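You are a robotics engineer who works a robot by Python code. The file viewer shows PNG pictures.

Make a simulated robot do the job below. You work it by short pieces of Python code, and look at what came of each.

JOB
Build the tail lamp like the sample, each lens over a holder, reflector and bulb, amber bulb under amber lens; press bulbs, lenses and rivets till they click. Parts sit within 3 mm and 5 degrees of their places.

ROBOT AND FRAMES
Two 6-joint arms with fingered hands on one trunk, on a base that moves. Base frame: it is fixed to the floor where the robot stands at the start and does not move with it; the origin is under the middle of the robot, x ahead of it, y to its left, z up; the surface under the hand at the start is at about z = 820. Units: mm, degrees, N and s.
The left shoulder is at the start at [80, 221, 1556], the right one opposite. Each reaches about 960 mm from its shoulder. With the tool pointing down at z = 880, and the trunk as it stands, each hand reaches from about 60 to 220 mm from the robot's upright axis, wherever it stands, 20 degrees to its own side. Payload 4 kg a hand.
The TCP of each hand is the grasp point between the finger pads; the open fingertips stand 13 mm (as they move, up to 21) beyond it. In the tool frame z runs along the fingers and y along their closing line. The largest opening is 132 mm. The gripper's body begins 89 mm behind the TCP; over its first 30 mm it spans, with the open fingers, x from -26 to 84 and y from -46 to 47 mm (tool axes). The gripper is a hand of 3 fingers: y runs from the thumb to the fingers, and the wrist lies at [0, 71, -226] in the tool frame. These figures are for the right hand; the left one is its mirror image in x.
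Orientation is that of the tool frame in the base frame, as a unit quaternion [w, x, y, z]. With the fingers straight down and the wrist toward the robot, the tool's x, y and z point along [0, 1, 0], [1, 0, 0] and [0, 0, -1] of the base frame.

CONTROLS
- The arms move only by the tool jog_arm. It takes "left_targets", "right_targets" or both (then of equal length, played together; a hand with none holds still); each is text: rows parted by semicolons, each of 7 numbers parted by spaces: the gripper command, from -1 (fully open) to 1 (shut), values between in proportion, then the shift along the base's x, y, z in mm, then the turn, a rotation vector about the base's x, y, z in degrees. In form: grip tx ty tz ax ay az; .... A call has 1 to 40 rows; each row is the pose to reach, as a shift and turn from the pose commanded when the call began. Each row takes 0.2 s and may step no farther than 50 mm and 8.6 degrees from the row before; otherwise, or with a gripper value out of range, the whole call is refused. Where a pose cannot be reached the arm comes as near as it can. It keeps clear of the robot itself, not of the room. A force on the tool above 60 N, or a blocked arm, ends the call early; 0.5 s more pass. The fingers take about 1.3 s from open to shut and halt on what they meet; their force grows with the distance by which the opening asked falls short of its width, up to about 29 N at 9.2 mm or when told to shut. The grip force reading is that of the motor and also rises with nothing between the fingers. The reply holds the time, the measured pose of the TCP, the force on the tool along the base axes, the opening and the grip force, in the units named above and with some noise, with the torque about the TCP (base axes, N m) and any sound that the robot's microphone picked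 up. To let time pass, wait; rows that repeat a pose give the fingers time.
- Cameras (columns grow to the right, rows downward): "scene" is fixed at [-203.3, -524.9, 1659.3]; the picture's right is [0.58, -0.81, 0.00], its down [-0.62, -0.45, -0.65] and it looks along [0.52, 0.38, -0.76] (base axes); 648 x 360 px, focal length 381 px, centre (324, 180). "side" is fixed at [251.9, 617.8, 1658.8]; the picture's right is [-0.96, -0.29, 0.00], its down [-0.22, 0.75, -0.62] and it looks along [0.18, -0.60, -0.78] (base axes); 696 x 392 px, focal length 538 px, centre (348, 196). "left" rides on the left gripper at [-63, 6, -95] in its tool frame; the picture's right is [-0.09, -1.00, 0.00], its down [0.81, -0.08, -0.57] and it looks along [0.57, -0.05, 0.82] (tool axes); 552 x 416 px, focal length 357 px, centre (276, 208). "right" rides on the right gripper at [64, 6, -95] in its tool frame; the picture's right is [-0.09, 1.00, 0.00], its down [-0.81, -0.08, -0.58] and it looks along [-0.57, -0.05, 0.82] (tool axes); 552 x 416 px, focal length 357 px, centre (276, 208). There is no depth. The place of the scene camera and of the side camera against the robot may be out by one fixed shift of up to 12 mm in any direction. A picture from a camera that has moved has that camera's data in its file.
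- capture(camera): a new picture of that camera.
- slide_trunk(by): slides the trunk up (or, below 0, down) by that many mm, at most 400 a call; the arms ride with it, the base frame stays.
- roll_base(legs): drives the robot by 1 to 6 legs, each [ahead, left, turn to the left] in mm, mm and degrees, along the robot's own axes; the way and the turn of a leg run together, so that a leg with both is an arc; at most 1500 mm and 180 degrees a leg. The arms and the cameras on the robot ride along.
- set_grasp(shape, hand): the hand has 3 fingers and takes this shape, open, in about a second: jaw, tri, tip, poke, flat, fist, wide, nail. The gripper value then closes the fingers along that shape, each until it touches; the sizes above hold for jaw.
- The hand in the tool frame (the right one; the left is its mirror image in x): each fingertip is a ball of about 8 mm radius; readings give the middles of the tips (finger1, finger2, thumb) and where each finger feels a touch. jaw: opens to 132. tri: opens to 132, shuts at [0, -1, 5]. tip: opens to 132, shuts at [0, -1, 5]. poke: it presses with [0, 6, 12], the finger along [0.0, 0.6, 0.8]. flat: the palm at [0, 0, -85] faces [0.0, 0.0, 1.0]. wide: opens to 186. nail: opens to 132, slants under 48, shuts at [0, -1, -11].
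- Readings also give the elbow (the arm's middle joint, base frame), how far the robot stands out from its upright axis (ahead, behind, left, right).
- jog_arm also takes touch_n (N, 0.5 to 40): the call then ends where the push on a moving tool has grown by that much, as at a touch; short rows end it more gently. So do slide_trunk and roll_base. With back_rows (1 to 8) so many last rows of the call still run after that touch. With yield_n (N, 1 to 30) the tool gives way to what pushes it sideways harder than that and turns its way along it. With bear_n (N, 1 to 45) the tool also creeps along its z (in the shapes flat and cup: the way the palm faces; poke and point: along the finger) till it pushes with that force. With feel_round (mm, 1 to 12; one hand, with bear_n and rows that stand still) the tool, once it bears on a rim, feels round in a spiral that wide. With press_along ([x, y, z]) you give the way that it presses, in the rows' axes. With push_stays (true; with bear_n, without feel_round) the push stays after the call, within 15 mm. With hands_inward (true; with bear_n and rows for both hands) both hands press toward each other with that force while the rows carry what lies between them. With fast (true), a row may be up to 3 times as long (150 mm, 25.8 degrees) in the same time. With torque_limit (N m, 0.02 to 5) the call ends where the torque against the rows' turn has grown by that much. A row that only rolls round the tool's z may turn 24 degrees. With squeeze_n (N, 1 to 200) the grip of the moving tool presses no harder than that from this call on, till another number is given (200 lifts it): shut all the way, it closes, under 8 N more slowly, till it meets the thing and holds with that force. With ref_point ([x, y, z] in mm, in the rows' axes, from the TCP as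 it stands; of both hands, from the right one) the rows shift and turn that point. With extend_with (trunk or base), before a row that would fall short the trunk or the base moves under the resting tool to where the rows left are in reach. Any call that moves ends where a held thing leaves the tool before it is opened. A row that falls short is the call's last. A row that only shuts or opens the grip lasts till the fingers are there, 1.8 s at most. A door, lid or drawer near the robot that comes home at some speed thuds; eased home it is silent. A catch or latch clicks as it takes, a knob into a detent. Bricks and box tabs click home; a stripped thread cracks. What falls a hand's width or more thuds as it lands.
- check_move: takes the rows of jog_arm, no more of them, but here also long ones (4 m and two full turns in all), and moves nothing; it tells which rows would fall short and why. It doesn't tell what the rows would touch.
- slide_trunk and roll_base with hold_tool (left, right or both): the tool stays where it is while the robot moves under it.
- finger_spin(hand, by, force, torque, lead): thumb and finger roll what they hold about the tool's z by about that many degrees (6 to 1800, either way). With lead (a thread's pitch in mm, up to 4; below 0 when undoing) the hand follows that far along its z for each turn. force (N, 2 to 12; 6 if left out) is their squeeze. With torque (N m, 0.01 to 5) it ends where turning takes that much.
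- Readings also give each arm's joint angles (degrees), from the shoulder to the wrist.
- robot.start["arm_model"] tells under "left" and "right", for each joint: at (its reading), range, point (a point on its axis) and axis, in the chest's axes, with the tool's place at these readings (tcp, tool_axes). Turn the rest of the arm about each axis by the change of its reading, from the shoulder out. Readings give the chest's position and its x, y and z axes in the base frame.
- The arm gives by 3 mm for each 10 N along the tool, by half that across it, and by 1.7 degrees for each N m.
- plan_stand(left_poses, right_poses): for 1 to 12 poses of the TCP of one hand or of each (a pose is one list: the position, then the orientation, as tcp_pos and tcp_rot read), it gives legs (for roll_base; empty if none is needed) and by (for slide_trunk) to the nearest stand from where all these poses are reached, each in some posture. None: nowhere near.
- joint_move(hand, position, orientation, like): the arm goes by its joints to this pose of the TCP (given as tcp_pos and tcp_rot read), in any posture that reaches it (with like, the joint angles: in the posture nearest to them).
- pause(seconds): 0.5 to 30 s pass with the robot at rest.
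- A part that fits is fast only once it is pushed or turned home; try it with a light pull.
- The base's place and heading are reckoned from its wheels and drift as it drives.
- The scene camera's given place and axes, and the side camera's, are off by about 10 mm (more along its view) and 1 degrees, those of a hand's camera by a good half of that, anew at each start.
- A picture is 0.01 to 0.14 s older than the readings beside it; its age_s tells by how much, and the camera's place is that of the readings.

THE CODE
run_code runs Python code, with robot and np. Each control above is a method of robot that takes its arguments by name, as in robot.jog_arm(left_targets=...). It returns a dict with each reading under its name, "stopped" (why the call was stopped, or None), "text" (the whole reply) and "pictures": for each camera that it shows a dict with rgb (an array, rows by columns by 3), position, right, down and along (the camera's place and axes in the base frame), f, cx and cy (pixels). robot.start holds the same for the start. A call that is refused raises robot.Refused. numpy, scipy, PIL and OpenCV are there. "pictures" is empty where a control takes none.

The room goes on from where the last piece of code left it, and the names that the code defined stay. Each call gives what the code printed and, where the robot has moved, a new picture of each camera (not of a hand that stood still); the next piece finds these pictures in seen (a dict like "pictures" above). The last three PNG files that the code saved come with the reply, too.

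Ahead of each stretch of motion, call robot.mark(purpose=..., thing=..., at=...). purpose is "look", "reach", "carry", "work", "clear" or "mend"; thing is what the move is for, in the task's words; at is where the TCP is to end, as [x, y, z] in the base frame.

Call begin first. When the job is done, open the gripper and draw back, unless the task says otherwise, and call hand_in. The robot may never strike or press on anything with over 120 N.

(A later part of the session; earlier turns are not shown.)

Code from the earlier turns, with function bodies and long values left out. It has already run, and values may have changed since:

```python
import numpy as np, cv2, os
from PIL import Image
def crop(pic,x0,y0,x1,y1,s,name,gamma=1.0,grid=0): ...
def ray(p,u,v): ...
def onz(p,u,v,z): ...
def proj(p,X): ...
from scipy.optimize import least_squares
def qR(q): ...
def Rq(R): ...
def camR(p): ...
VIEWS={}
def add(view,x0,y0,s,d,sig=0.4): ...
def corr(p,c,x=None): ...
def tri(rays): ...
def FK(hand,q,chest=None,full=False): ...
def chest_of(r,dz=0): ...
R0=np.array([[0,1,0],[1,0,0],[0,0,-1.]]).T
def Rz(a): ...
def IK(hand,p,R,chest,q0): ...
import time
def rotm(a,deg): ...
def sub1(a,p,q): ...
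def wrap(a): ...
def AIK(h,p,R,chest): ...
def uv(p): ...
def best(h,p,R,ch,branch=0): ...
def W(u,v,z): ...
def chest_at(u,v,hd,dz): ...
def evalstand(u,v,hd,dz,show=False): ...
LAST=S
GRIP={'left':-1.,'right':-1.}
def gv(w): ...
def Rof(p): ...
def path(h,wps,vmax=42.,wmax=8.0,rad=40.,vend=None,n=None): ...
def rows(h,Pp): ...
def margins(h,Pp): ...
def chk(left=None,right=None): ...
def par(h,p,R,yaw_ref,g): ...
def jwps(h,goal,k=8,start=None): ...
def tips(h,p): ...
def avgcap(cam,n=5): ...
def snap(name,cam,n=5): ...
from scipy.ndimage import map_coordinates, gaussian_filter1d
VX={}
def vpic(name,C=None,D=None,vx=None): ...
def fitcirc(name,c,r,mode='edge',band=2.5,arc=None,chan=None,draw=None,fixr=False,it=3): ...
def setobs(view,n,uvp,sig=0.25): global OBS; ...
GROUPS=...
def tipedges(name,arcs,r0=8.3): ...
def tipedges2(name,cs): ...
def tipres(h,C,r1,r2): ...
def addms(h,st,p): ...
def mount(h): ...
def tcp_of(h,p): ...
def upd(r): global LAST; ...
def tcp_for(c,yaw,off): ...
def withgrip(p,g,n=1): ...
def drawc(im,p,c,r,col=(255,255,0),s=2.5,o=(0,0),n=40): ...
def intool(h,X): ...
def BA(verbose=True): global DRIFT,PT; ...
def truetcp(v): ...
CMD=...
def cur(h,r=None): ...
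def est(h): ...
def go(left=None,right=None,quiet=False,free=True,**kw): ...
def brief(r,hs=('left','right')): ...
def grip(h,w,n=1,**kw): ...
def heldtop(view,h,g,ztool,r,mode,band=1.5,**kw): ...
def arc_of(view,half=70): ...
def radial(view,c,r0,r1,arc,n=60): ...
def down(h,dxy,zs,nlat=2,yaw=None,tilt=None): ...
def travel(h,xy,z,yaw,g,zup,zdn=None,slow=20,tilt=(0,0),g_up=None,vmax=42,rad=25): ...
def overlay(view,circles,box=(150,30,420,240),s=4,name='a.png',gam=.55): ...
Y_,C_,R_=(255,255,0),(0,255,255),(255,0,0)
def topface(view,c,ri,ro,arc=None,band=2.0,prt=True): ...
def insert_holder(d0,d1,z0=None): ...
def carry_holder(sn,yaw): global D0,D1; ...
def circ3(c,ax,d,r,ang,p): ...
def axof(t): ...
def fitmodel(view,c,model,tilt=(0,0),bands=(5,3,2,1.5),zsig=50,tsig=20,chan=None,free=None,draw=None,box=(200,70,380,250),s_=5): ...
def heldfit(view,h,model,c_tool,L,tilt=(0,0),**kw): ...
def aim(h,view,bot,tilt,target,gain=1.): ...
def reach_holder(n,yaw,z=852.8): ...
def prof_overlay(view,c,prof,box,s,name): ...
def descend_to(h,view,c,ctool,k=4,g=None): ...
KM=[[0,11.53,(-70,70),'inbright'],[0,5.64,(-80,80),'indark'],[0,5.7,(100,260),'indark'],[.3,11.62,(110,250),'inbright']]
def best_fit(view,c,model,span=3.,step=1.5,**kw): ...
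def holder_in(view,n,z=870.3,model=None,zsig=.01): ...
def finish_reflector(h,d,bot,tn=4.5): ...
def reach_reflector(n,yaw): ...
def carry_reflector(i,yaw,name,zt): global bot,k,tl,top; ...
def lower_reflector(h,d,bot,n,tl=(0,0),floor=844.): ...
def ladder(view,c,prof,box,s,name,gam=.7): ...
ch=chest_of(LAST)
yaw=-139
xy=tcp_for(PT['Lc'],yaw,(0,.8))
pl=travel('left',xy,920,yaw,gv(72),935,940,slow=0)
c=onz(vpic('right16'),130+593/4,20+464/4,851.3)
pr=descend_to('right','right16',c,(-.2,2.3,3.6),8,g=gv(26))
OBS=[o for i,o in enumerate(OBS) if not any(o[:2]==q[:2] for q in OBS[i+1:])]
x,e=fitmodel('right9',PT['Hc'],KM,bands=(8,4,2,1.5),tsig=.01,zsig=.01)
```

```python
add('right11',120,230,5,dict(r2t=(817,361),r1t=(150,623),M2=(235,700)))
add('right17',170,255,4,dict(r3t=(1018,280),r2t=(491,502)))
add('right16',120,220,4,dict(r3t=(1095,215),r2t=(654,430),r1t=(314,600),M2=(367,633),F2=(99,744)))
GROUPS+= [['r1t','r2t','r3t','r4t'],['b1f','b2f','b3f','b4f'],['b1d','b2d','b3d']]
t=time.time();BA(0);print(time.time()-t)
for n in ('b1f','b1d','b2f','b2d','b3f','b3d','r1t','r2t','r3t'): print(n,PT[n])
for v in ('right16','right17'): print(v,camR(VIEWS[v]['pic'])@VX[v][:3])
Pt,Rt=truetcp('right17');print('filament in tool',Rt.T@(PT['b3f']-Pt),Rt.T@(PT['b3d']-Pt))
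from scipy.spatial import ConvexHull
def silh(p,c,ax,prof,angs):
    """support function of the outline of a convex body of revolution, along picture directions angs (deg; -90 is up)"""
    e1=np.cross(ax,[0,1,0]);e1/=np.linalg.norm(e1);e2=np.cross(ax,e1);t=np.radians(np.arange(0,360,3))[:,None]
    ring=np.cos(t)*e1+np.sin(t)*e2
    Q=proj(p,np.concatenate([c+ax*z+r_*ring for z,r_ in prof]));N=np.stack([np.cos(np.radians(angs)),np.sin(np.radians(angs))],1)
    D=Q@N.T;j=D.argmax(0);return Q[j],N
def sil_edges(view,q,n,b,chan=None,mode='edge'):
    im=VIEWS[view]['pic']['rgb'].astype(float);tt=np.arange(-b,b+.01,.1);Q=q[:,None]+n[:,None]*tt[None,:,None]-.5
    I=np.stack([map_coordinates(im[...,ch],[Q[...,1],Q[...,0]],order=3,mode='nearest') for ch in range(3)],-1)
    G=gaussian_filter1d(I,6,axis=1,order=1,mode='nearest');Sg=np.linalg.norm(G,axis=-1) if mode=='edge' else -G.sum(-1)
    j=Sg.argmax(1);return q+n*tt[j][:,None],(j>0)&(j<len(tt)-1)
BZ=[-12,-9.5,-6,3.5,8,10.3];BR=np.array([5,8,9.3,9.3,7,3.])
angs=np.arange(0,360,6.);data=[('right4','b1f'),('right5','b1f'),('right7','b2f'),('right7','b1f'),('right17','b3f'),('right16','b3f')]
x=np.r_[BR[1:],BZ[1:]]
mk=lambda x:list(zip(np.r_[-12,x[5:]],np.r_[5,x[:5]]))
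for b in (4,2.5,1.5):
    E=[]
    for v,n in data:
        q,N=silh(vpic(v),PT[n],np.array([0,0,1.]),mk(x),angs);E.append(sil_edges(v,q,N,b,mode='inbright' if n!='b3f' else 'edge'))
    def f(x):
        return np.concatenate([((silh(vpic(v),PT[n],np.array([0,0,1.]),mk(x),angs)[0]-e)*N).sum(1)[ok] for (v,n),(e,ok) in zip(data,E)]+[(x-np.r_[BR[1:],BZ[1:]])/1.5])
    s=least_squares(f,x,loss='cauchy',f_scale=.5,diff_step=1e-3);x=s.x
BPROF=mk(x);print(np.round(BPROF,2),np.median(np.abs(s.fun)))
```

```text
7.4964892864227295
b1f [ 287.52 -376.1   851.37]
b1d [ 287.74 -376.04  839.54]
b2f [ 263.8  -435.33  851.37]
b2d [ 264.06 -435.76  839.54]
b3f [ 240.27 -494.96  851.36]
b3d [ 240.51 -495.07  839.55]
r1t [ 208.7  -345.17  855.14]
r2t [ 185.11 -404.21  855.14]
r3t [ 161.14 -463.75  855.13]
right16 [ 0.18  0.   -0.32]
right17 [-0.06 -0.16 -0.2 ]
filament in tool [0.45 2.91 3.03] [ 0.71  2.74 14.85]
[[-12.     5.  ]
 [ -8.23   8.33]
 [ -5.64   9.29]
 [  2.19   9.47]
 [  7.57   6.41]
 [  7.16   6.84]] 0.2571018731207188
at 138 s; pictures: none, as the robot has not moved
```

```python
robot.mark(purpose='reach',thing='amber bulb',at=cur('right')[:3].tolist())
r=grip('right',7.6,squeeze_n=7.5);print(r['right_fingertips']);snap('g','right');crop(VIEWS['g']['pic'],220,100,360,220,6,'b.png',0.7,10)
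def carry_bulb(i,yaw,thing='bulb',zpre=907):
    h='right';c0=cur(h);g=GRIP[h];xy=tcp_for(PT['S%d'%i]+[.3,0,0],yaw,(0,2.6))
    up=[c0+[0,0,dz,0,0,0,0] for dz in (3,9)]
    CMD[h]=up[-1].copy()
    p=path(h,[[c0[0],c0[1],925,c0[3],0,0,g],[*xy,928,yaw,0,0,g],[*xy,zpre,yaw,0,0,g]],rad=[28,18],vmax=40)
    CMD[h]=c0;p=np.vstack(up+[p])
    t=robot.check_move(right_targets=rows(h,p))['text'].split('\n')[0];print(margins(h,p),t)
    if not t.startswith('every'): return
    robot.mark(purpose='carry',thing=thing,at=[*xy,886])
    r=go(right=p);snap('g',h);print(r['right_fingertips'])
if 5<r['right_width']<16 and r['right_gripper_force']>3:
    carry_bulb(1,-126,'amber bulb')
    crop(VIEWS['g']['pic'],200,60,380,220,7,'a.png',0.6,10)
```

```text
t=139.6 stopped=None
  right est [ 242.9 -492.6  854.7 -145.    -0.     0.2] cmd [ 243.5 -492.3  855.4] F [-1.1, 0.7, -0.5] T [-0.02, 0.01, 0.01] w 12.8 gf 7.1
   > left_mean force: [0.09, -0.13, 0.03]
   > right_mean force: [-0.15, -0.28, -0.13]
   > right_touch: [[7.3, 9.4, 5.0], [-7.5, 7.5, 5.5], [0.3, -7.4, 3.0]]
[[11.6, 13.1, 5.4], [-11.8, 12.9, 5.0], [0.0, -14.3, 2.9]]
23/5 22/5 20/5 16/5 14/5 16/5 18/5 21/5 24/5 28/5 33/5 35/3 35/3 35/3 36/3 38/3 35/6 34/6 35/6 every row is in reach
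t=144.0 stopped=None
  right est [ 370.1   -7.8  908.2 -126.    -0.1   -0. ] cmd [369.9  -7.4 907.3] F [0.3, 0.2, 0.2] T [0.0, -0.02, 0.03] w 12.1 gf 7.4
   > right_touch: [[7.0, 8.8, 4.6], [-7.4, 8.0, 4.3], [-0.5, -7.0, 2.6]]
[[11.6, 13.1, 5.4], [-12.4, 12.0, 4.5], [0.0, -14.3, 2.9]]
at 144 s; pictures: scene, right, side, b.png, a.png
```

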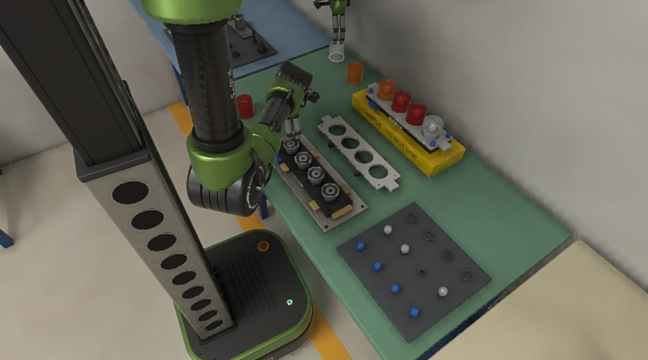

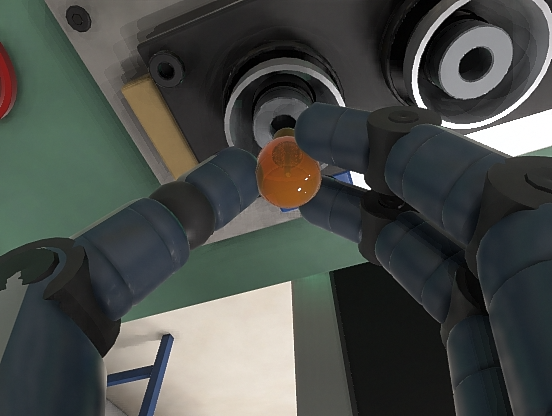

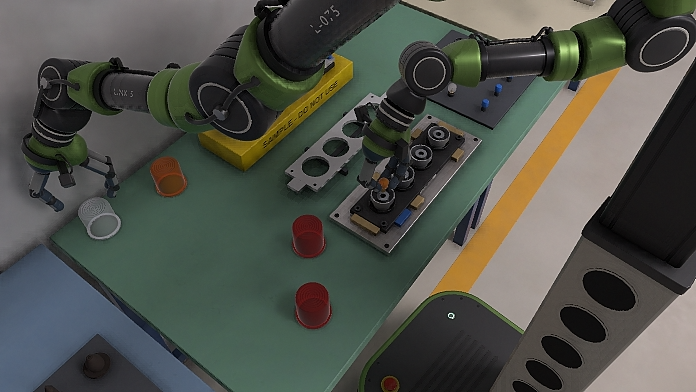

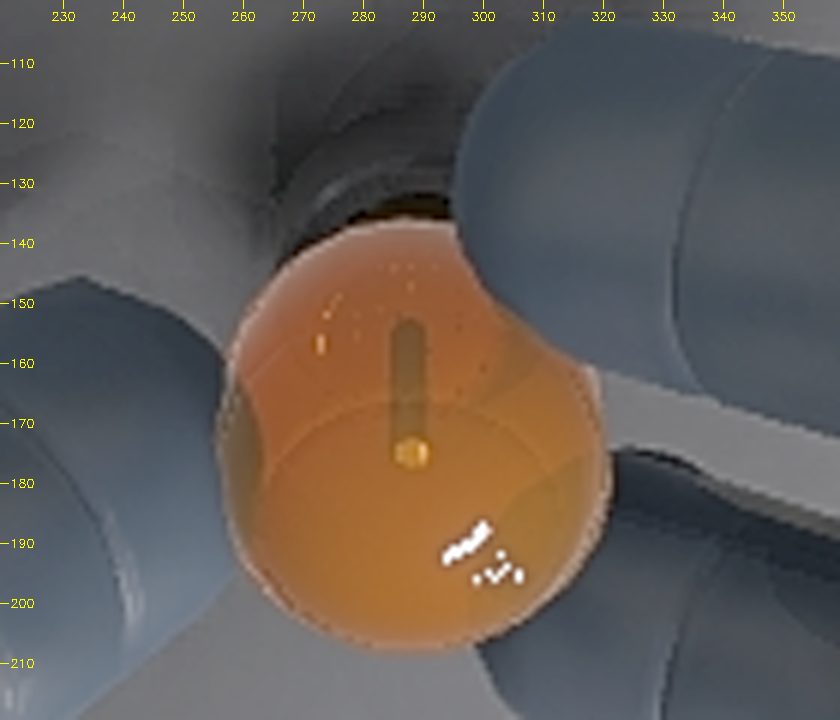

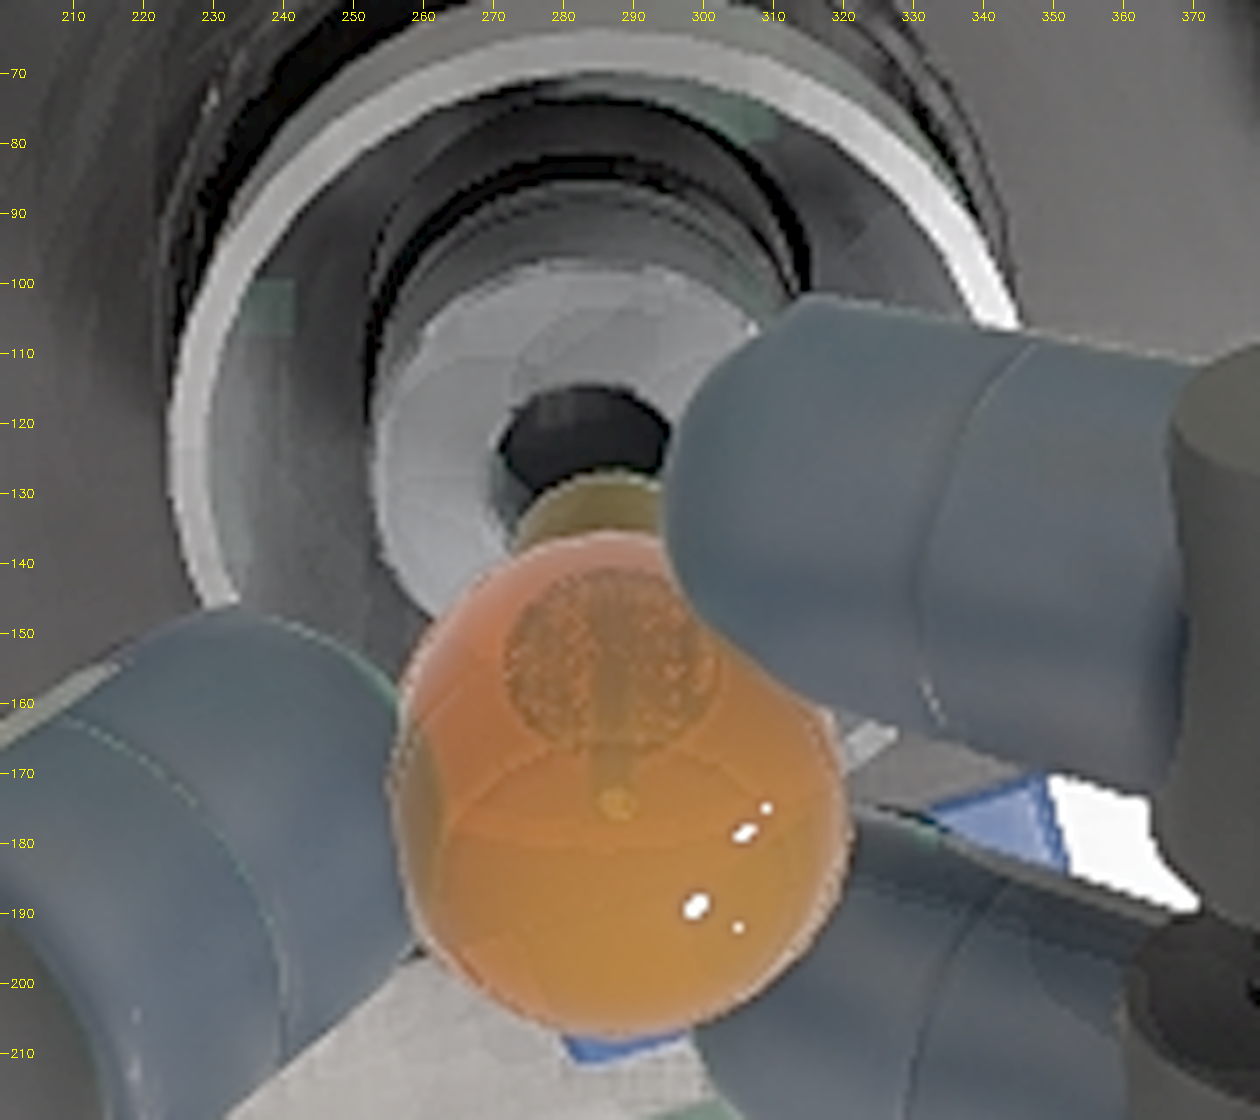

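```python
VIEWS['right18']=VIEWS['g']
BL=23.8;BRB=4.9
def fit_bulb(view,ztool=3.0,F=None,D=None,base=True,zs=.4,draw=None):
    p=vpic(view);Pt,Rt=tcp_of('right',corr(VIEWS[view]['pic'],None,VX.get(view,np.zeros(6))))
    x=np.r_[Pt+Rt@[-.4,2.0,ztool],np.degrees(np.arctan2(-Rt[:2,2],-Rt[2,2]))];x0=x.copy()
    angs=np.r_[np.arange(-156,-84,5.),np.arange(0,150,5.)];ba=np.arange(-35,36,5.)
    def basearc(x):
        X,o=circ3(x[:3],axof(x[3:5]),BL,BRB,ba+BOFF,p);q=proj(p,X);n=q-proj(p,o);return q,n/np.linalg.norm(n,axis=1)[:,None]
    for b in (5,3,2,1.5):
        q,N=silh(p,x[:3],axof(x[3:5]),BPROF,angs);e,ok=sil_edges(view,q,N,b)
        qb,Nb=basearc(x);eb,okb=sil_edges(view,qb,Nb,b)
        def f(x):
            ax=axof(x[3:5]);r=[((silh(p,x[:3],ax,BPROF,angs)[0]-e)*N).sum(1)[ok]]
            if base: r.append(((basearc(x)[0]-eb)*Nb).sum(1)[okb])
            if F is not None: r.append(3*(proj(p,x[:3])-F))
            if D is not None: r.append(2*(proj(p,x[:3]-11.83*ax)-D))
            r.append([((Rt.T@(x[:3]-Pt))[2]-ztool)/zs]);r.append((x[3:]-x0[3:])/10)
            return np.concatenate(r)
        s=least_squares(f,x,loss='cauchy',f_scale=.6,x_scale=[1,1,1,3,3],diff_step=None);x=s.x
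    c=x[:3];bot=c-axof(x[3:5])*BL
    print('bulb',c.round(2),'tilt',x[3:5].round(1),'bottom',bot.round(2),'| tool',(Rt.T@(c-Pt)).round(2),(Rt.T@(bot-Pt)).round(2),'err',np.median(np.abs(s.fun)).round(2))
    global BPTS
    BPTS=np.vstack([silh(p,c,axof(x[3:5]),BPROF,angs)[0],basearc(x)[0],proj(p,c),proj(p,c-11.83*axof(x[3:5]))])
    return c,bot,x[3:5]
BOFF=0
RIM=[[0,22.4,(-60,95),'inbright'],[0,20.5,(-60,95),'indark']]
def bore(view,i):
    p=vpic(view);out=[]
    # which sign of angle lies to the picture's left
    X,o=circ3(np.r_[PT['S%d'%i][:2],872],np.array([0,0,1.]),0,20,np.array([60.]),p);sg=1 if proj(p,X)[0,0]<proj(p,o)[0] else -1
    A=lambda a,b:(a,b) if sg>0 else (-b,-a)
    rim,e=best_fit(view,np.r_[PT['S%d'%i][:2],872],[[0,22.4,A(-65,95),'inbright'],[0,20.5,A(-60,95),'indark']],span=2,step=2,tsig=.01,zsig=3)
    rim,e=fitmodel(view,rim[:3],[[0,22.4,A(-65,95),'inbright'],[0,20.5,A(-60,95),'indark']],bands=(2,1.5),tsig=.01)
    k,e2=best_fit(view,rim[:3]-[0,0,1.6],[[0,11.55,A(-45,100),'inbright'],[0,5.64,A(-45,80),'indark']],span=1,step=1,tsig=.01,zsig=.01)
    print('rim',rim[:3].round(2),round(e,2),'bore',k[:3].round(2),round(e2,2));return k[:3],rim[:3]
def show_bulb(view,k,rim,name='a.png'):
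    box=(205,55,365,220);s=6
    overlay(view,[(k,5.64,Y_),(k,11.55,Y_),(rim,22.4,C_)],box,s,name,.6);I=np.array(Image.open(name))
    for a in BPTS: cv2.circle(I,(int((a[0]-box[0])*s),int((a[1]-box[1])*s)),1,R_,-1)
    Image.fromarray(I).save(name)
fit_bulb('g',F=(288,174.9),D=(287.4,154.6),base=False)
fit_bulb('g')
c,bot,tl=fit_bulb('g',F=(288,174.9),D=(287.4,154.6))
k,rim=bore('g',1);print('shift',k-bot);show_bulb('g',k,rim)
x,e=best_fit('g',np.r_[PT['S2'][:2],872],[[0,22.4,(120,300),'inbright'],[0,20.5,(120,300),'indark']],span=2,step=2,tsig=.01,zsig=5);print(x,e)
```

```text
bulb [368.85  -9.48 906.27] tilt [-2.3  2.5] bottom [369.82 -10.5  882.51] | tool [-0.23  1.91  2.11] [ 1.11  2.13 25.87] err 0.3
bulb [369.59 -10.   907.73] tilt [1.2 0.1] bottom [369.08 -10.02 883.94] | tool [0.68 1.91 0.65] [ 0.25  2.18 24.44] err 0.22
bulb [369.58  -9.97 907.71] tilt [1.1 0.1] bottom [369.1  -10.   883.91] | tool [0.66 1.89 0.67] [ 0.25  2.15 24.47] err 0.21
rim [369.35  -9.89 873.42] 0.11 bore [368.96  -8.95 871.82] 0.35
shift [ -0.14   1.05 -12.09]
[343.82 -72.58 873.37   0.     0.  ] 0.11596582263045908
at 144 s; pictures: a.png
```

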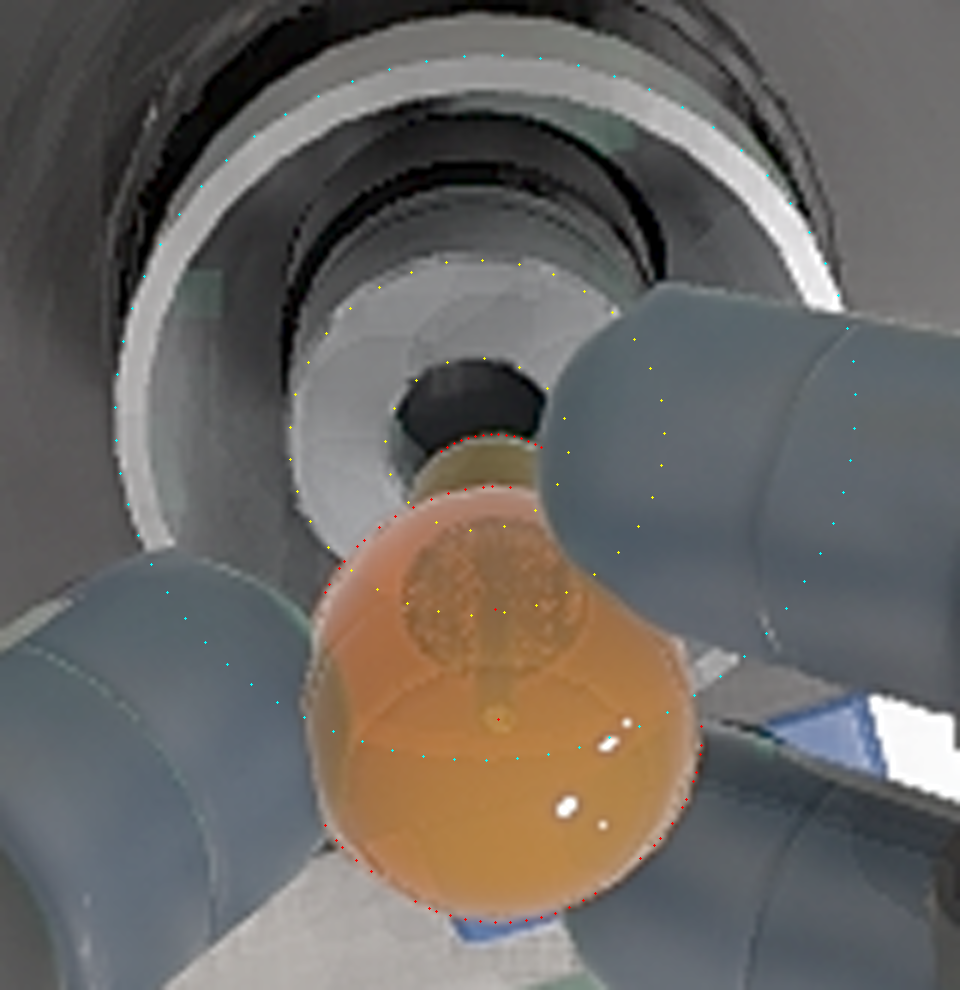

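```python
robot.mark(purpose='carry',thing='amber bulb',at=[370.1,-6.6,886])
r=go(right=down('right',(.25,.75),[904,900.5,898,896.5,895,893.5,892,890,888,886.5,885,883.5,882]),touch_n=3.5);snap('g','right')
c,bot,tl=fit_bulb('g',ztool=2.5,base=False,zs=.05)
crop(VIEWS['g']['pic'],200,70,380,230,6,'a.png',0.6,10)
```

```text
t=147.2 stopped=stopped in row 13 (right hand): the force on the tool changed by as much as was asked; the commanded pose now lies on the row's line, as far along as the tool got
  right est [ 369.8   -6.9  885.1 -126.    -0.1   -0.1] cmd [369.8  -6.9 885.1] F [-0.7, 0.0, 1.5] T [0.0, -0.01, 0.02] w 12.5 gf 7.6
   > right_touch: [[7.1, 8.9, 4.1], [-6.7, 8.2, 5.1], [0.3, -6.8, 2.8]]
   > heard: snap
   > stopped in row 13 (right hand): the force on the tool changed by as much as was asked; the commanded pose now lies on the row's line, as far along as the tool got
bulb [367.95  -8.07 882.39] tilt [-4.3 -1. ] bottom [369.74  -7.65 858.66] | tool [-0.66  1.93  2.5 ] [ 0.5   0.53 26.23] err 0.2
at 147 s; pictures: scene, right, side, a.png
```

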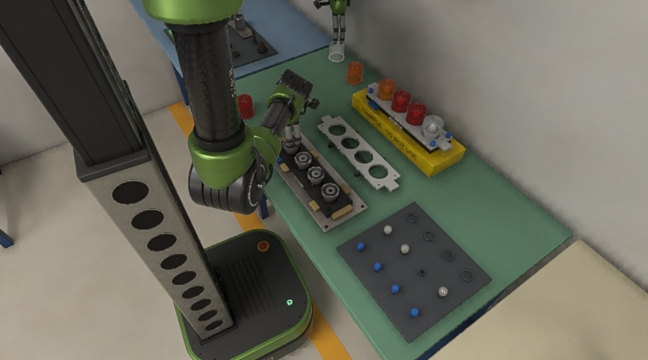

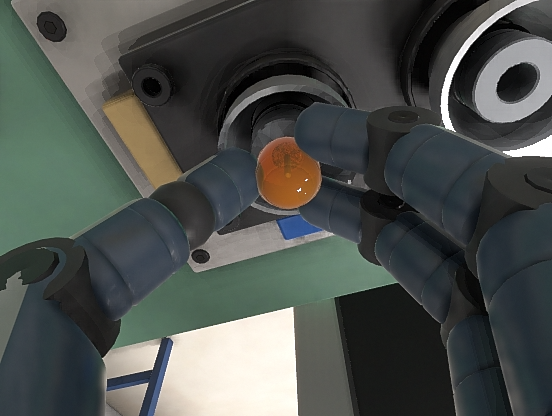

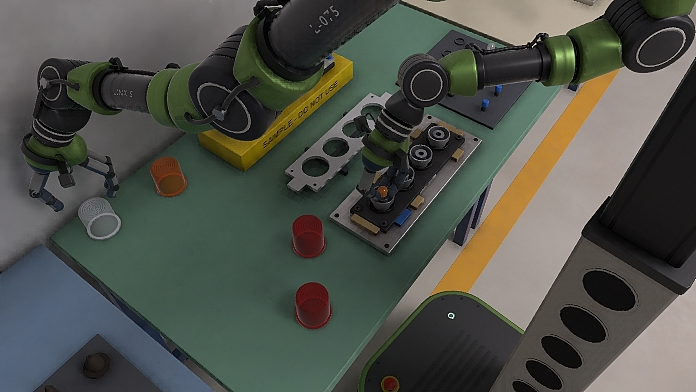

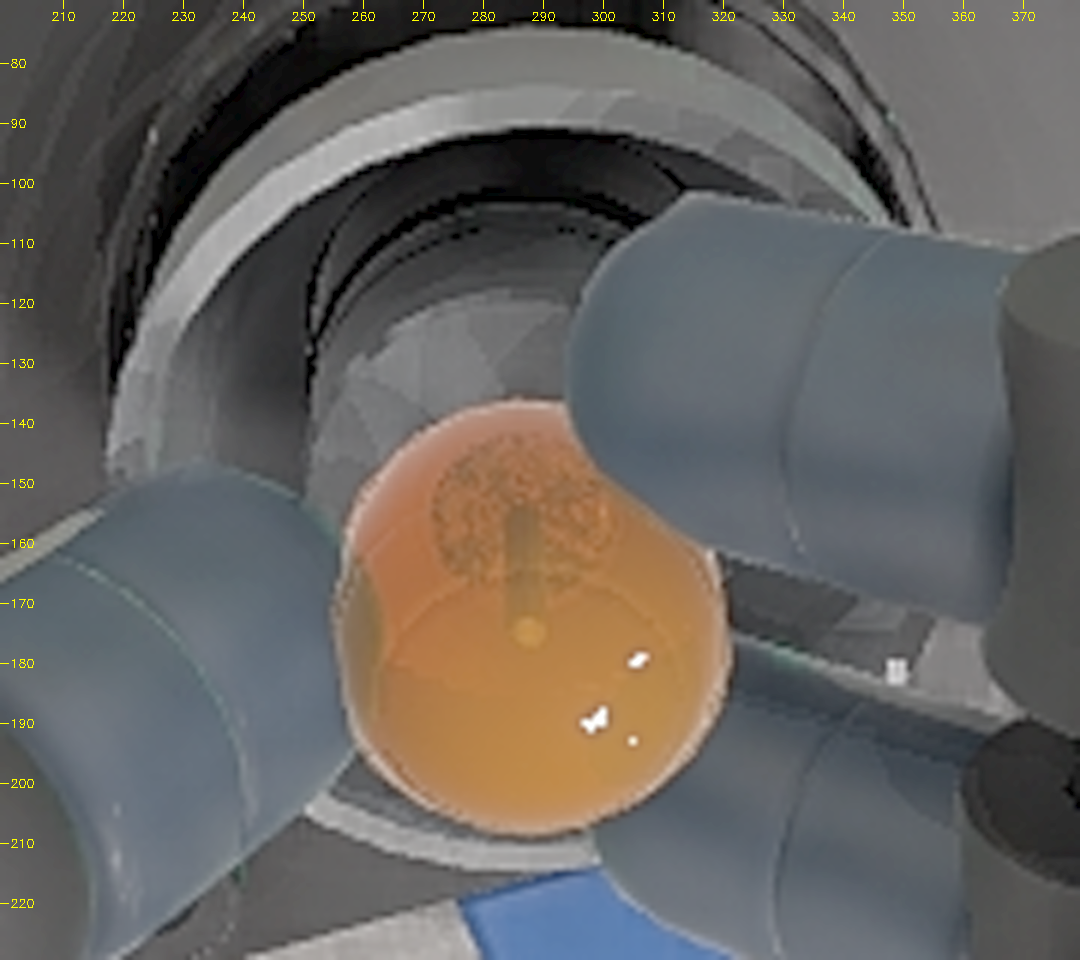

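```python
VIEWS['right19']=VIEWS['g']
c0=cur('right');robot.mark(purpose='work',thing='amber bulb',at=(c0[:3]+[0,0,2.5]).tolist())
r=go(right=down('right',(0,0),c0[2]+np.array([1,2,3])),touch_n=4,free=False);snap('g','right')
crop(VIEWS['g']['pic'],200,70,380,230,6,'a.png',0.6,10)
```

```text
t=148.2 stopped=None
  right est [ 369.6   -7.1  887.1 -126.    -0.1   -0. ] cmd [369.8  -6.9 888.1] F [-0.4, 0.1, 0.2] T [-0.03, -0.03, -0.02] w 12.4 gf 8.0
   > right_touch: [[7.0, 8.4, 5.1], [-7.4, 7.2, 4.7], [-0.4, -6.9, 3.0]]
at 148 s; pictures: scene, side, a.png
```

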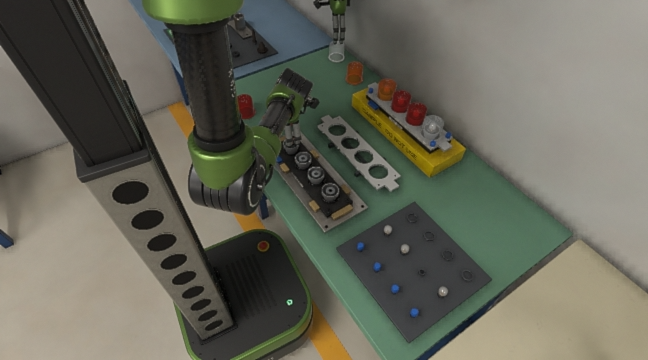

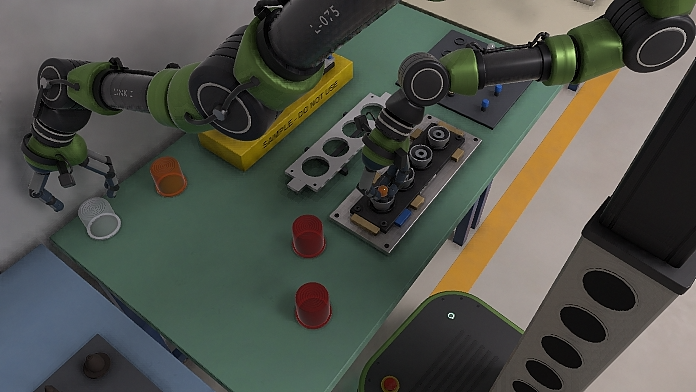

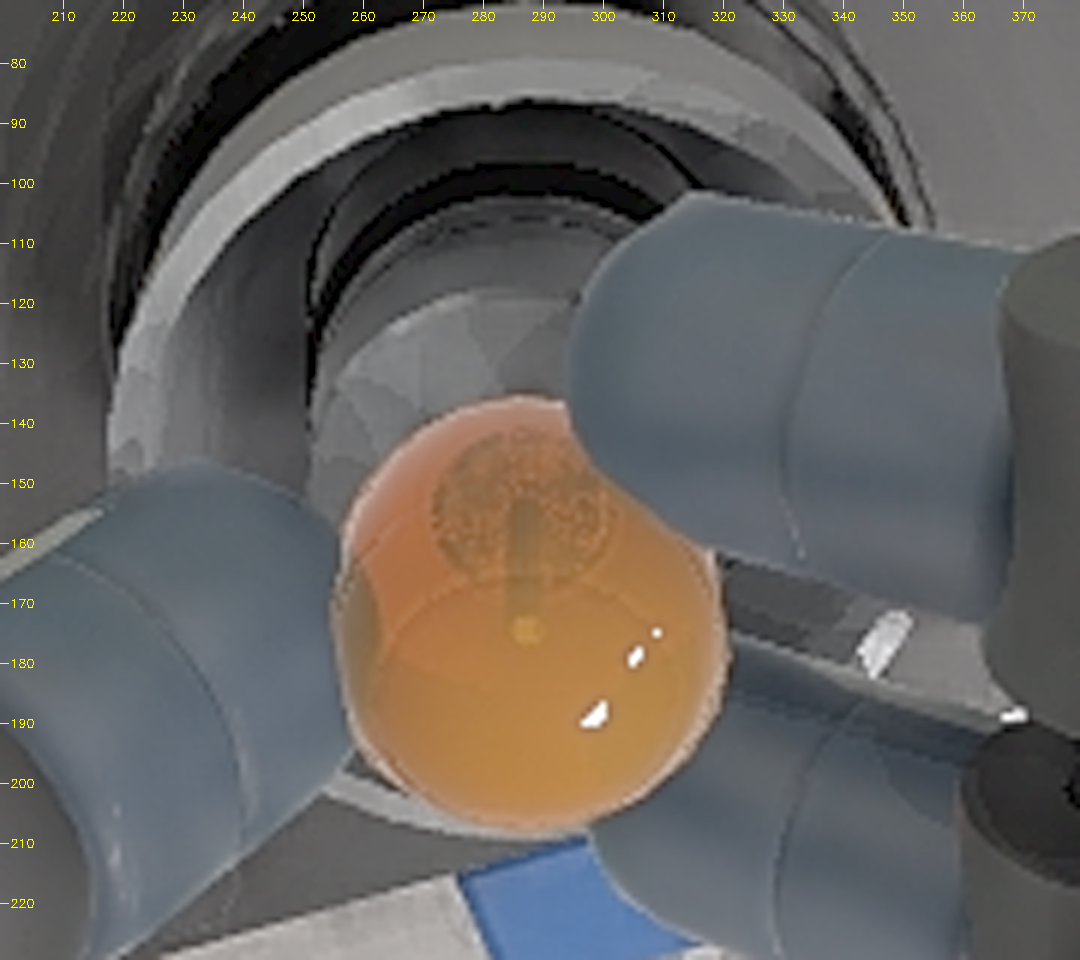

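```python
c0=cur('right');robot.mark(purpose='work',thing='amber bulb',at=(c0[:3]-[0,0,3]).tolist())
r=go(right=down('right',(0,0),c0[2]-np.array([1.5,3,4.3,5.6,7])),touch_n=3.5)
def reach_bulb(c,yaw,name):
    h='right';robot.mark(purpose='clear',thing='bulb',at=cur(h)[:3].tolist())
    grip(h,25,quiet=True)
    xy=tcp_for(c,yaw,(-.2,2.3));p=travel(h,xy,855.2,yaw,gv(25),925,915,slow=22)
    t=robot.check_move(right_targets=rows(h,p))['text'].split('\n')[0];print(margins(h,p),t)
    if not t.startswith('every'): return
    robot.mark(purpose='reach',thing='bulb',at=[*xy,855.2])
    r=go(right=p);snap('g',h);VIEWS[name]=VIEWS['g']
    fit_bulb('g',ztool=est(h)[2]*.5+CMD[h][2]*.5-851.6,base=False,zs=.05)
    box=(210,90,370,230);crop(VIEWS['g']['pic'],*box,5,'a.png',0.7,10);I=np.array(Image.open('a.png'))
    for a in BPTS: cv2.circle(I,(int((a[0]-box[0])*5),int((a[1]-box[1])*5)),1,R_,-1)
    Image.fromarray(I).save('a.png')
if r['stopped']: reach_bulb(PT['b1f'],-135,'right20')
```

```text
t=149.6 stopped=stopped in row 5 (right hand): the force on the tool changed by as much as was asked; the commanded pose now lies on the row's line, as far along as the tool got
  right est [ 370.1   -7.5  884.7 -125.9   -0.    -0. ] cmd [370.1  -7.5 884.7] F [0.3, 0.9, 1.3] T [0.0, 0.0, 0.02] w 12.4 gf 7.7
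   > right_touch: [[6.8, 8.7, 5.3], [-7.4, 8.0, 5.0], [-0.3, -6.6, 2.9]]
   > stopped in row 5 (right hand): the force on the tool changed by as much as was asked; the commanded pose now lies on the row's line, as far along as the tool got
36/6 35/6 39/3 37/3 37/3 37/3 35/5 30/5 25/5 21/5 19/5 22/5 23/5 24/5 25/5 26/5 every row is in reach
t=155.2 stopped=None
  right est [ 288.9 -374.1  856.2 -135.    -0.    -0. ] cmd [ 289.2 -374.5  855.4] F [0.7, -0.6, -1.0] T [0.0, 0.03, -0.01] w 23.8 gf 0.0
bulb [ 288.41 -376.44  852.04] tilt [-1.3  0. ] bottom [ 288.95 -376.46  828.25] | tool [1.12 2.66 4.22] [ 1.51  2.29 28.01] err 0.28
at 155 s; pictures: scene, right, side, a.png
```

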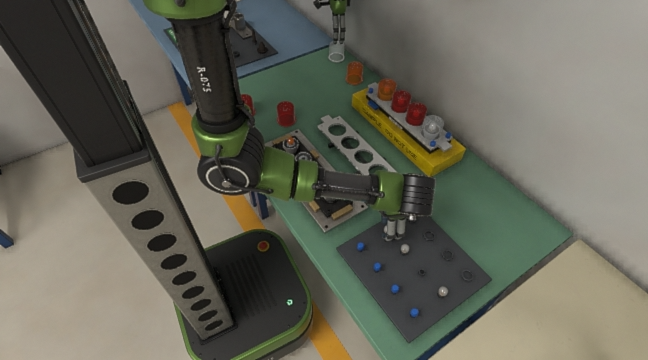

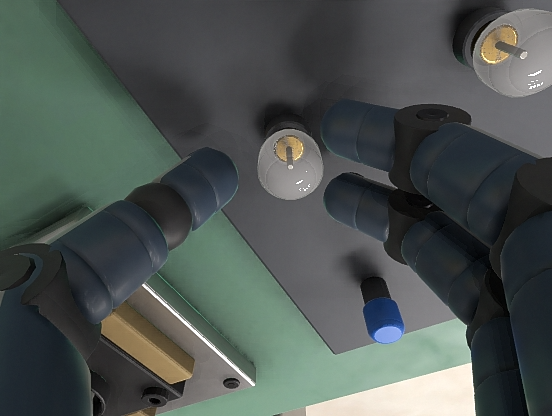

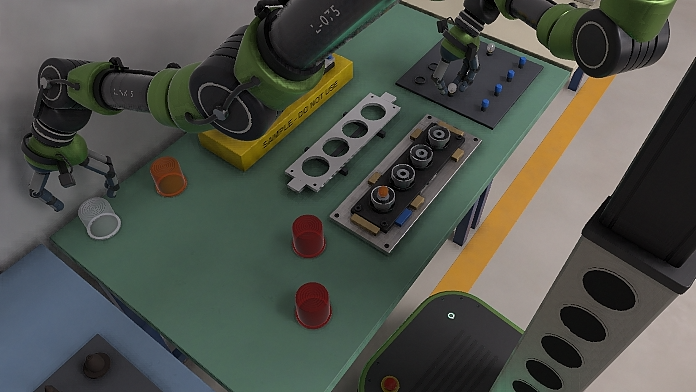

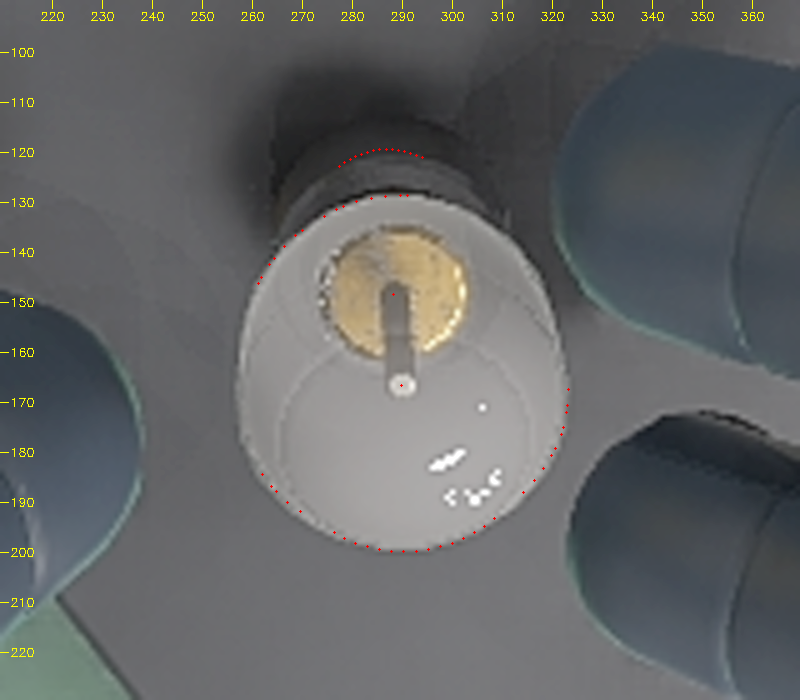

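```python
def grip_at(h,dtool,w,**kw):
    c=cur(h);c[:3]+=Rof(c)@np.array(dtool,float);e=c.copy();e[6]=gv(w)
    return go(**{h:[c,e]},**kw) if np.linalg.norm(dtool)>.5 else go(**{h:[e]},**kw)
def take_bulb(dtool,i,yaw,name,zt=3.):
    global c,bot,tl,k,rim
    robot.mark(purpose='reach',thing='bulb',at=cur('right')[:3].tolist())
    r=grip_at('right',dtool,7.6,squeeze_n=7.5,quiet=True);print(r['right_width'],r['right_gripper_force'],r.get('right_touch'))
    if not(5<r['right_width']<16 and r['right_gripper_force']>3): print('BAD GRIP');return
    carry_bulb(i,yaw,zpre=903);VIEWS[name]=VIEWS['g']
    c,bot,tl=fit_bulb('g',ztool=zt,zs=.02)
    k,rim=bore('g',i);print('shift',k-bot);show_bulb('g',k,rim)
take_bulb((1.3,.5,.7),2,-133,'right21',zt=3.)
```

```text
12.0 6.8 [[7.8, 8.7, 5.0], [-7.4, 9.1, 4.9], [-1.9, -5.8, 4.5]]
26/5 25/5 23/5 20/5 20/5 24/5 29/5 34/5 35/3 35/3 35/3 36/3 39/6 39/6 every row is in reach
t=159.7 stopped=None
  right est [ 345.   -71.   902.6 -133.1   -0.1    0.2] cmd [345.3 -70.8 902.9] F [-0.1, 0.7, 0.2] T [0.0, 0.01, -0.01] w 11.3 gf 7.5
   > right_touch: [[7.1, 8.4, 4.5], [-6.8, 9.3, 5.0], [-1.5, -6.2, 3.7]]
[[11.5, 12.5, 5.3], [-12.3, 13.7, 4.9], [-0.2, -13.1, 4.7]]
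bulb [343.27 -72.42 899.78] tilt [-1.3 -4.9] bottom [343.83 -70.38 876.08] | tool [-0.62  2.69  3.  ] [-1.57  0.74 26.7 ] err 0.51
rim [343.38 -73.24 873.2 ] 0.1 bore [343.43 -72.8  871.6 ] 0.35
shift [-0.4  -2.42 -4.48]
at 160 s; pictures: scene, right, side, a.png
```

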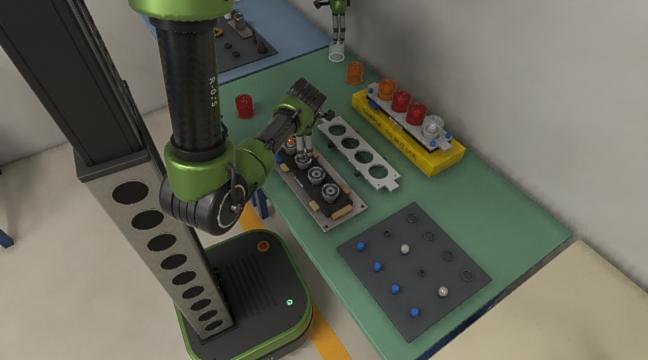

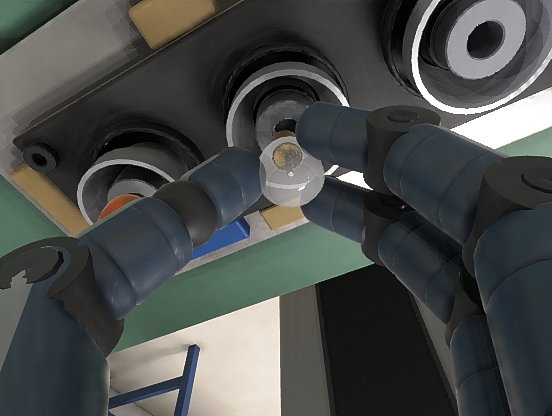

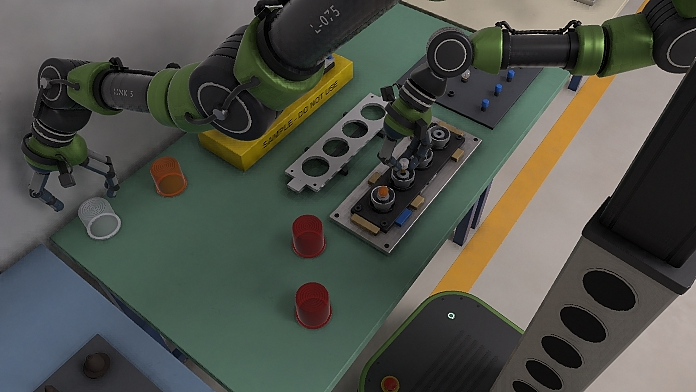

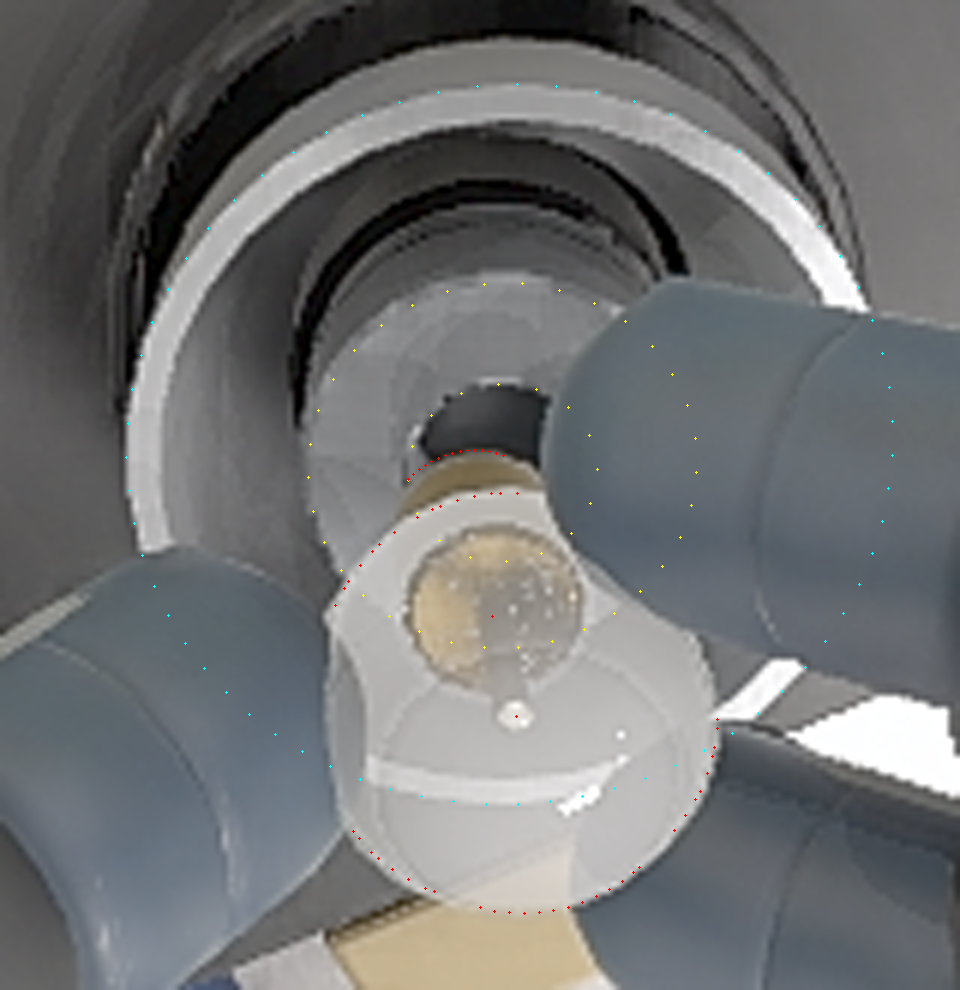

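```python
for zt_ in (2,3):
    c,bot,tl=fit_bulb('g',ztool=zt_,zs=.02,F=(291,174.3),D=(287.5,156.7));print(k-bot)
c,bot,tl=fit_bulb('g',ztool=2.5,zs=.02,F=(291,174.3),D=(287.5,156.7));show_bulb('g',k,rim)
q=aim('right','g',bot,tl,np.r_[k[:2],k[2]+2.2]);print(q,cur('right'))
```

```text
bulb [343.74 -72.83 900.78] tilt [-0.3 -4.8] bottom [343.85 -70.84 877.07] | tool [-0.01  2.67  2.  ] [-1.24  1.06 25.71] err 0.31
[-0.42 -1.96 -5.47]
bulb [343.31 -72.45 899.78] tilt [-1.3 -4.9] bottom [343.84 -70.41 876.08] | tool [-0.58  2.68  3.  ] [-1.54  0.75 26.7 ] err 0.54
[-0.41 -2.39 -4.48]
bulb [343.53 -72.64 900.28] tilt [-0.5 -4.7] bottom [343.74 -70.68 876.56] | tool [-0.29  2.67  2.5 ] [-1.43  1.02 26.21] err 0.4
[ 345.19  -70.78  900.05 -133.03   -4.73    0.57    0.88] [ 345.26  -70.82  902.91 -133.03   -0.02    0.05    0.88]
at 160 s; pictures: a.png
```

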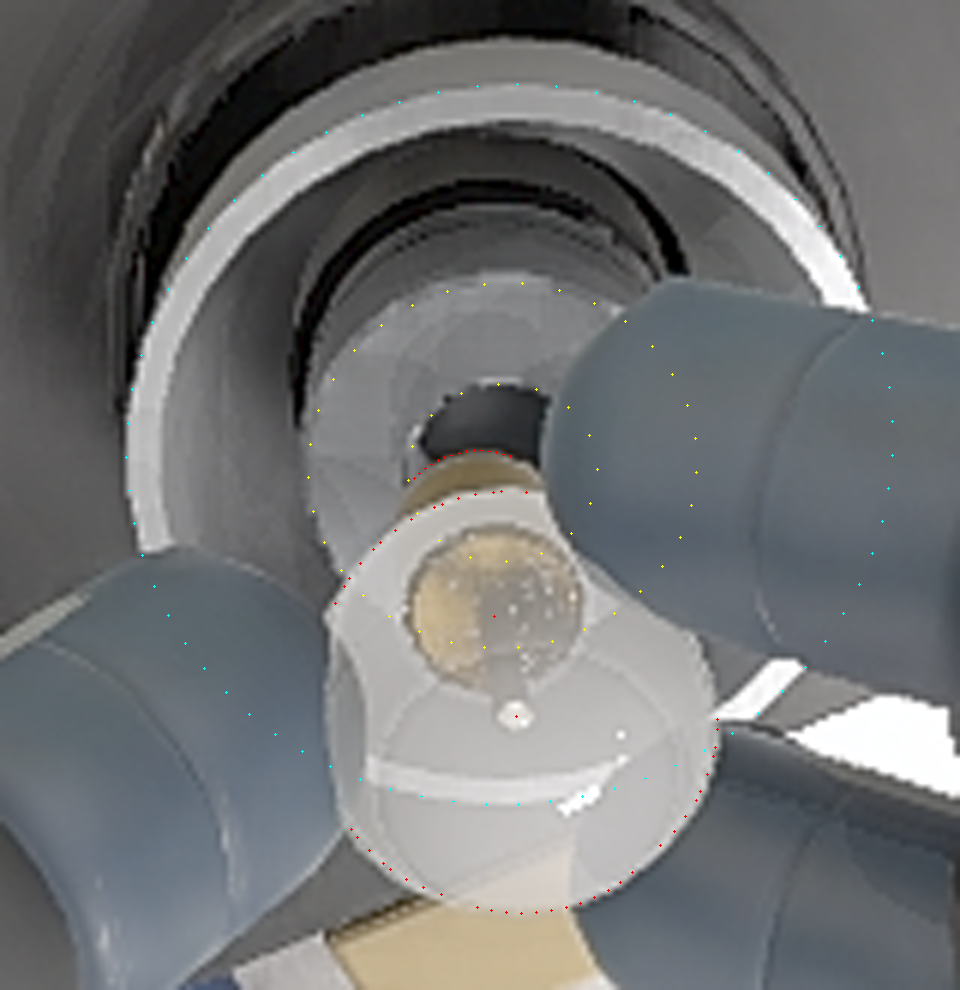

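```python
def insert_bulb(q,tn=3.5):
    c0=cur('right');P_=[c0+.6*(q-c0),q]
    for dz in (1.5,3,4.5,6.5,8.5,10.5,12,13.5,15,16.3,17.6,19): e=q.copy();e[2]-=dz;P_.append(e)
    robot.mark(purpose='work',thing='bulb',at=[q[0],q[1],q[2]-14])
    r=go(right=P_,touch_n=tn);snap('g','right')
    crop(VIEWS['g']['pic'],200,70,380,230,4,'a.png',0.6,10);print('went',q[2]-est('right')[2]);return r
r=insert_bulb(q)
```

```text
t=163.0 stopped=stopped in row 14 (right hand): the force on the tool changed by as much as was asked; the commanded pose now lies on the row's line, as far along as the tool got
  right est [ 345.5  -70.2  885.  -133.1   -4.8    0.6] cmd [345.5 -70.2 885. ] F [0.1, -0.2, -0.4] T [0.01, 0.0, -0.02] w 11.8 gf 7.5
   > right_touch: [[7.1, 8.8, 4.6], [-6.3, 8.6, 4.3], [-1.6, -6.2, 3.2]]
   > heard: snap
   > stopped in row 14 (right hand): the force on the tool changed by as much as was asked; the commanded pose now lies on the row's line, as far along as the tool got
went 15.023687816484994
at 163 s; pictures: scene, right, side, a.png
```

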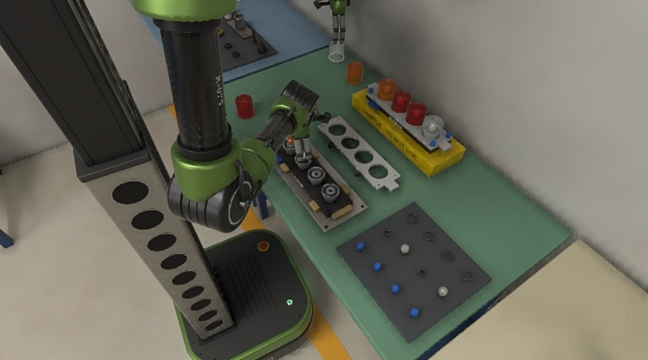

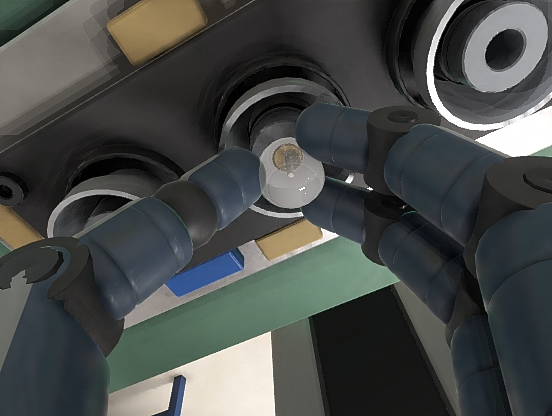

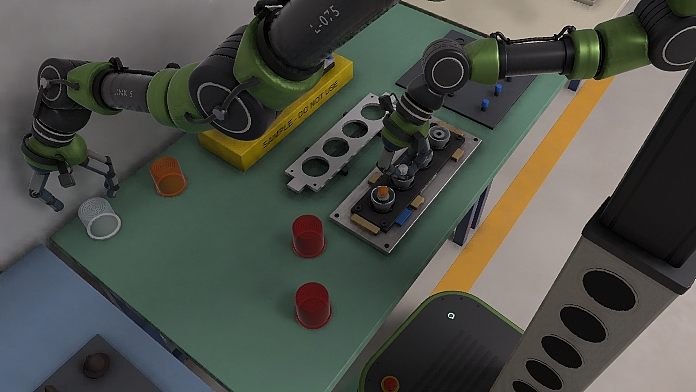

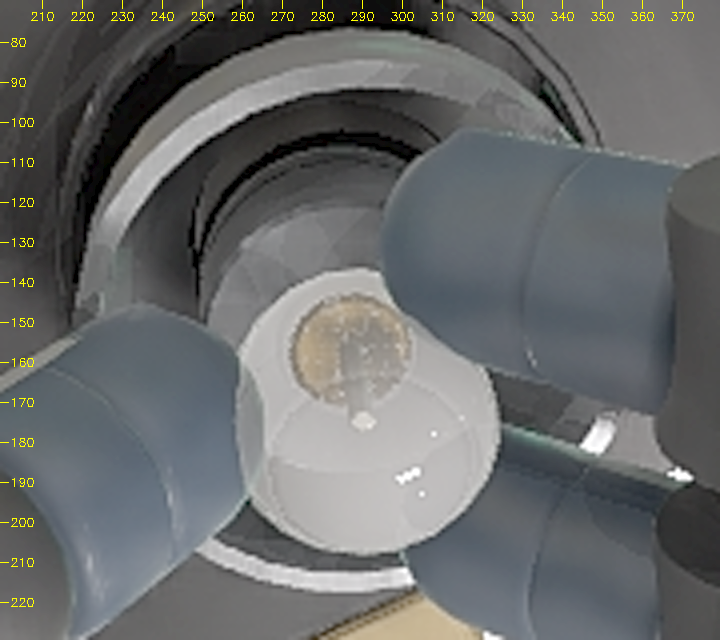

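```python
reach_bulb(PT['b2f'],-138,'right22')
```

```text
34/6 35/6 35/3 34/3 35/3 36/3 31/5 25/5 21/5 17/5 16/5 19/5 20/5 21/5 22/5 23/5 every row is in reach
t=168.3 stopped=None
  right est [ 264.8 -434.7  855.6 -137.8   -0.1    0.1] cmd [ 265.4 -434.1  855.3] F [-0.6, -0.8, 0.2] T [0.02, 0.0, -0.03] w 24.3 gf 0.0
bulb [ 264.95 -436.12  852.23] tilt [ 1.8 -0.1] bottom [ 264.21 -436.07  828.44] | tool [1.06 0.54 3.85] [ 0.53  1.02 27.64] err 0.26
at 168 s; pictures: scene, right, side, a.png
```

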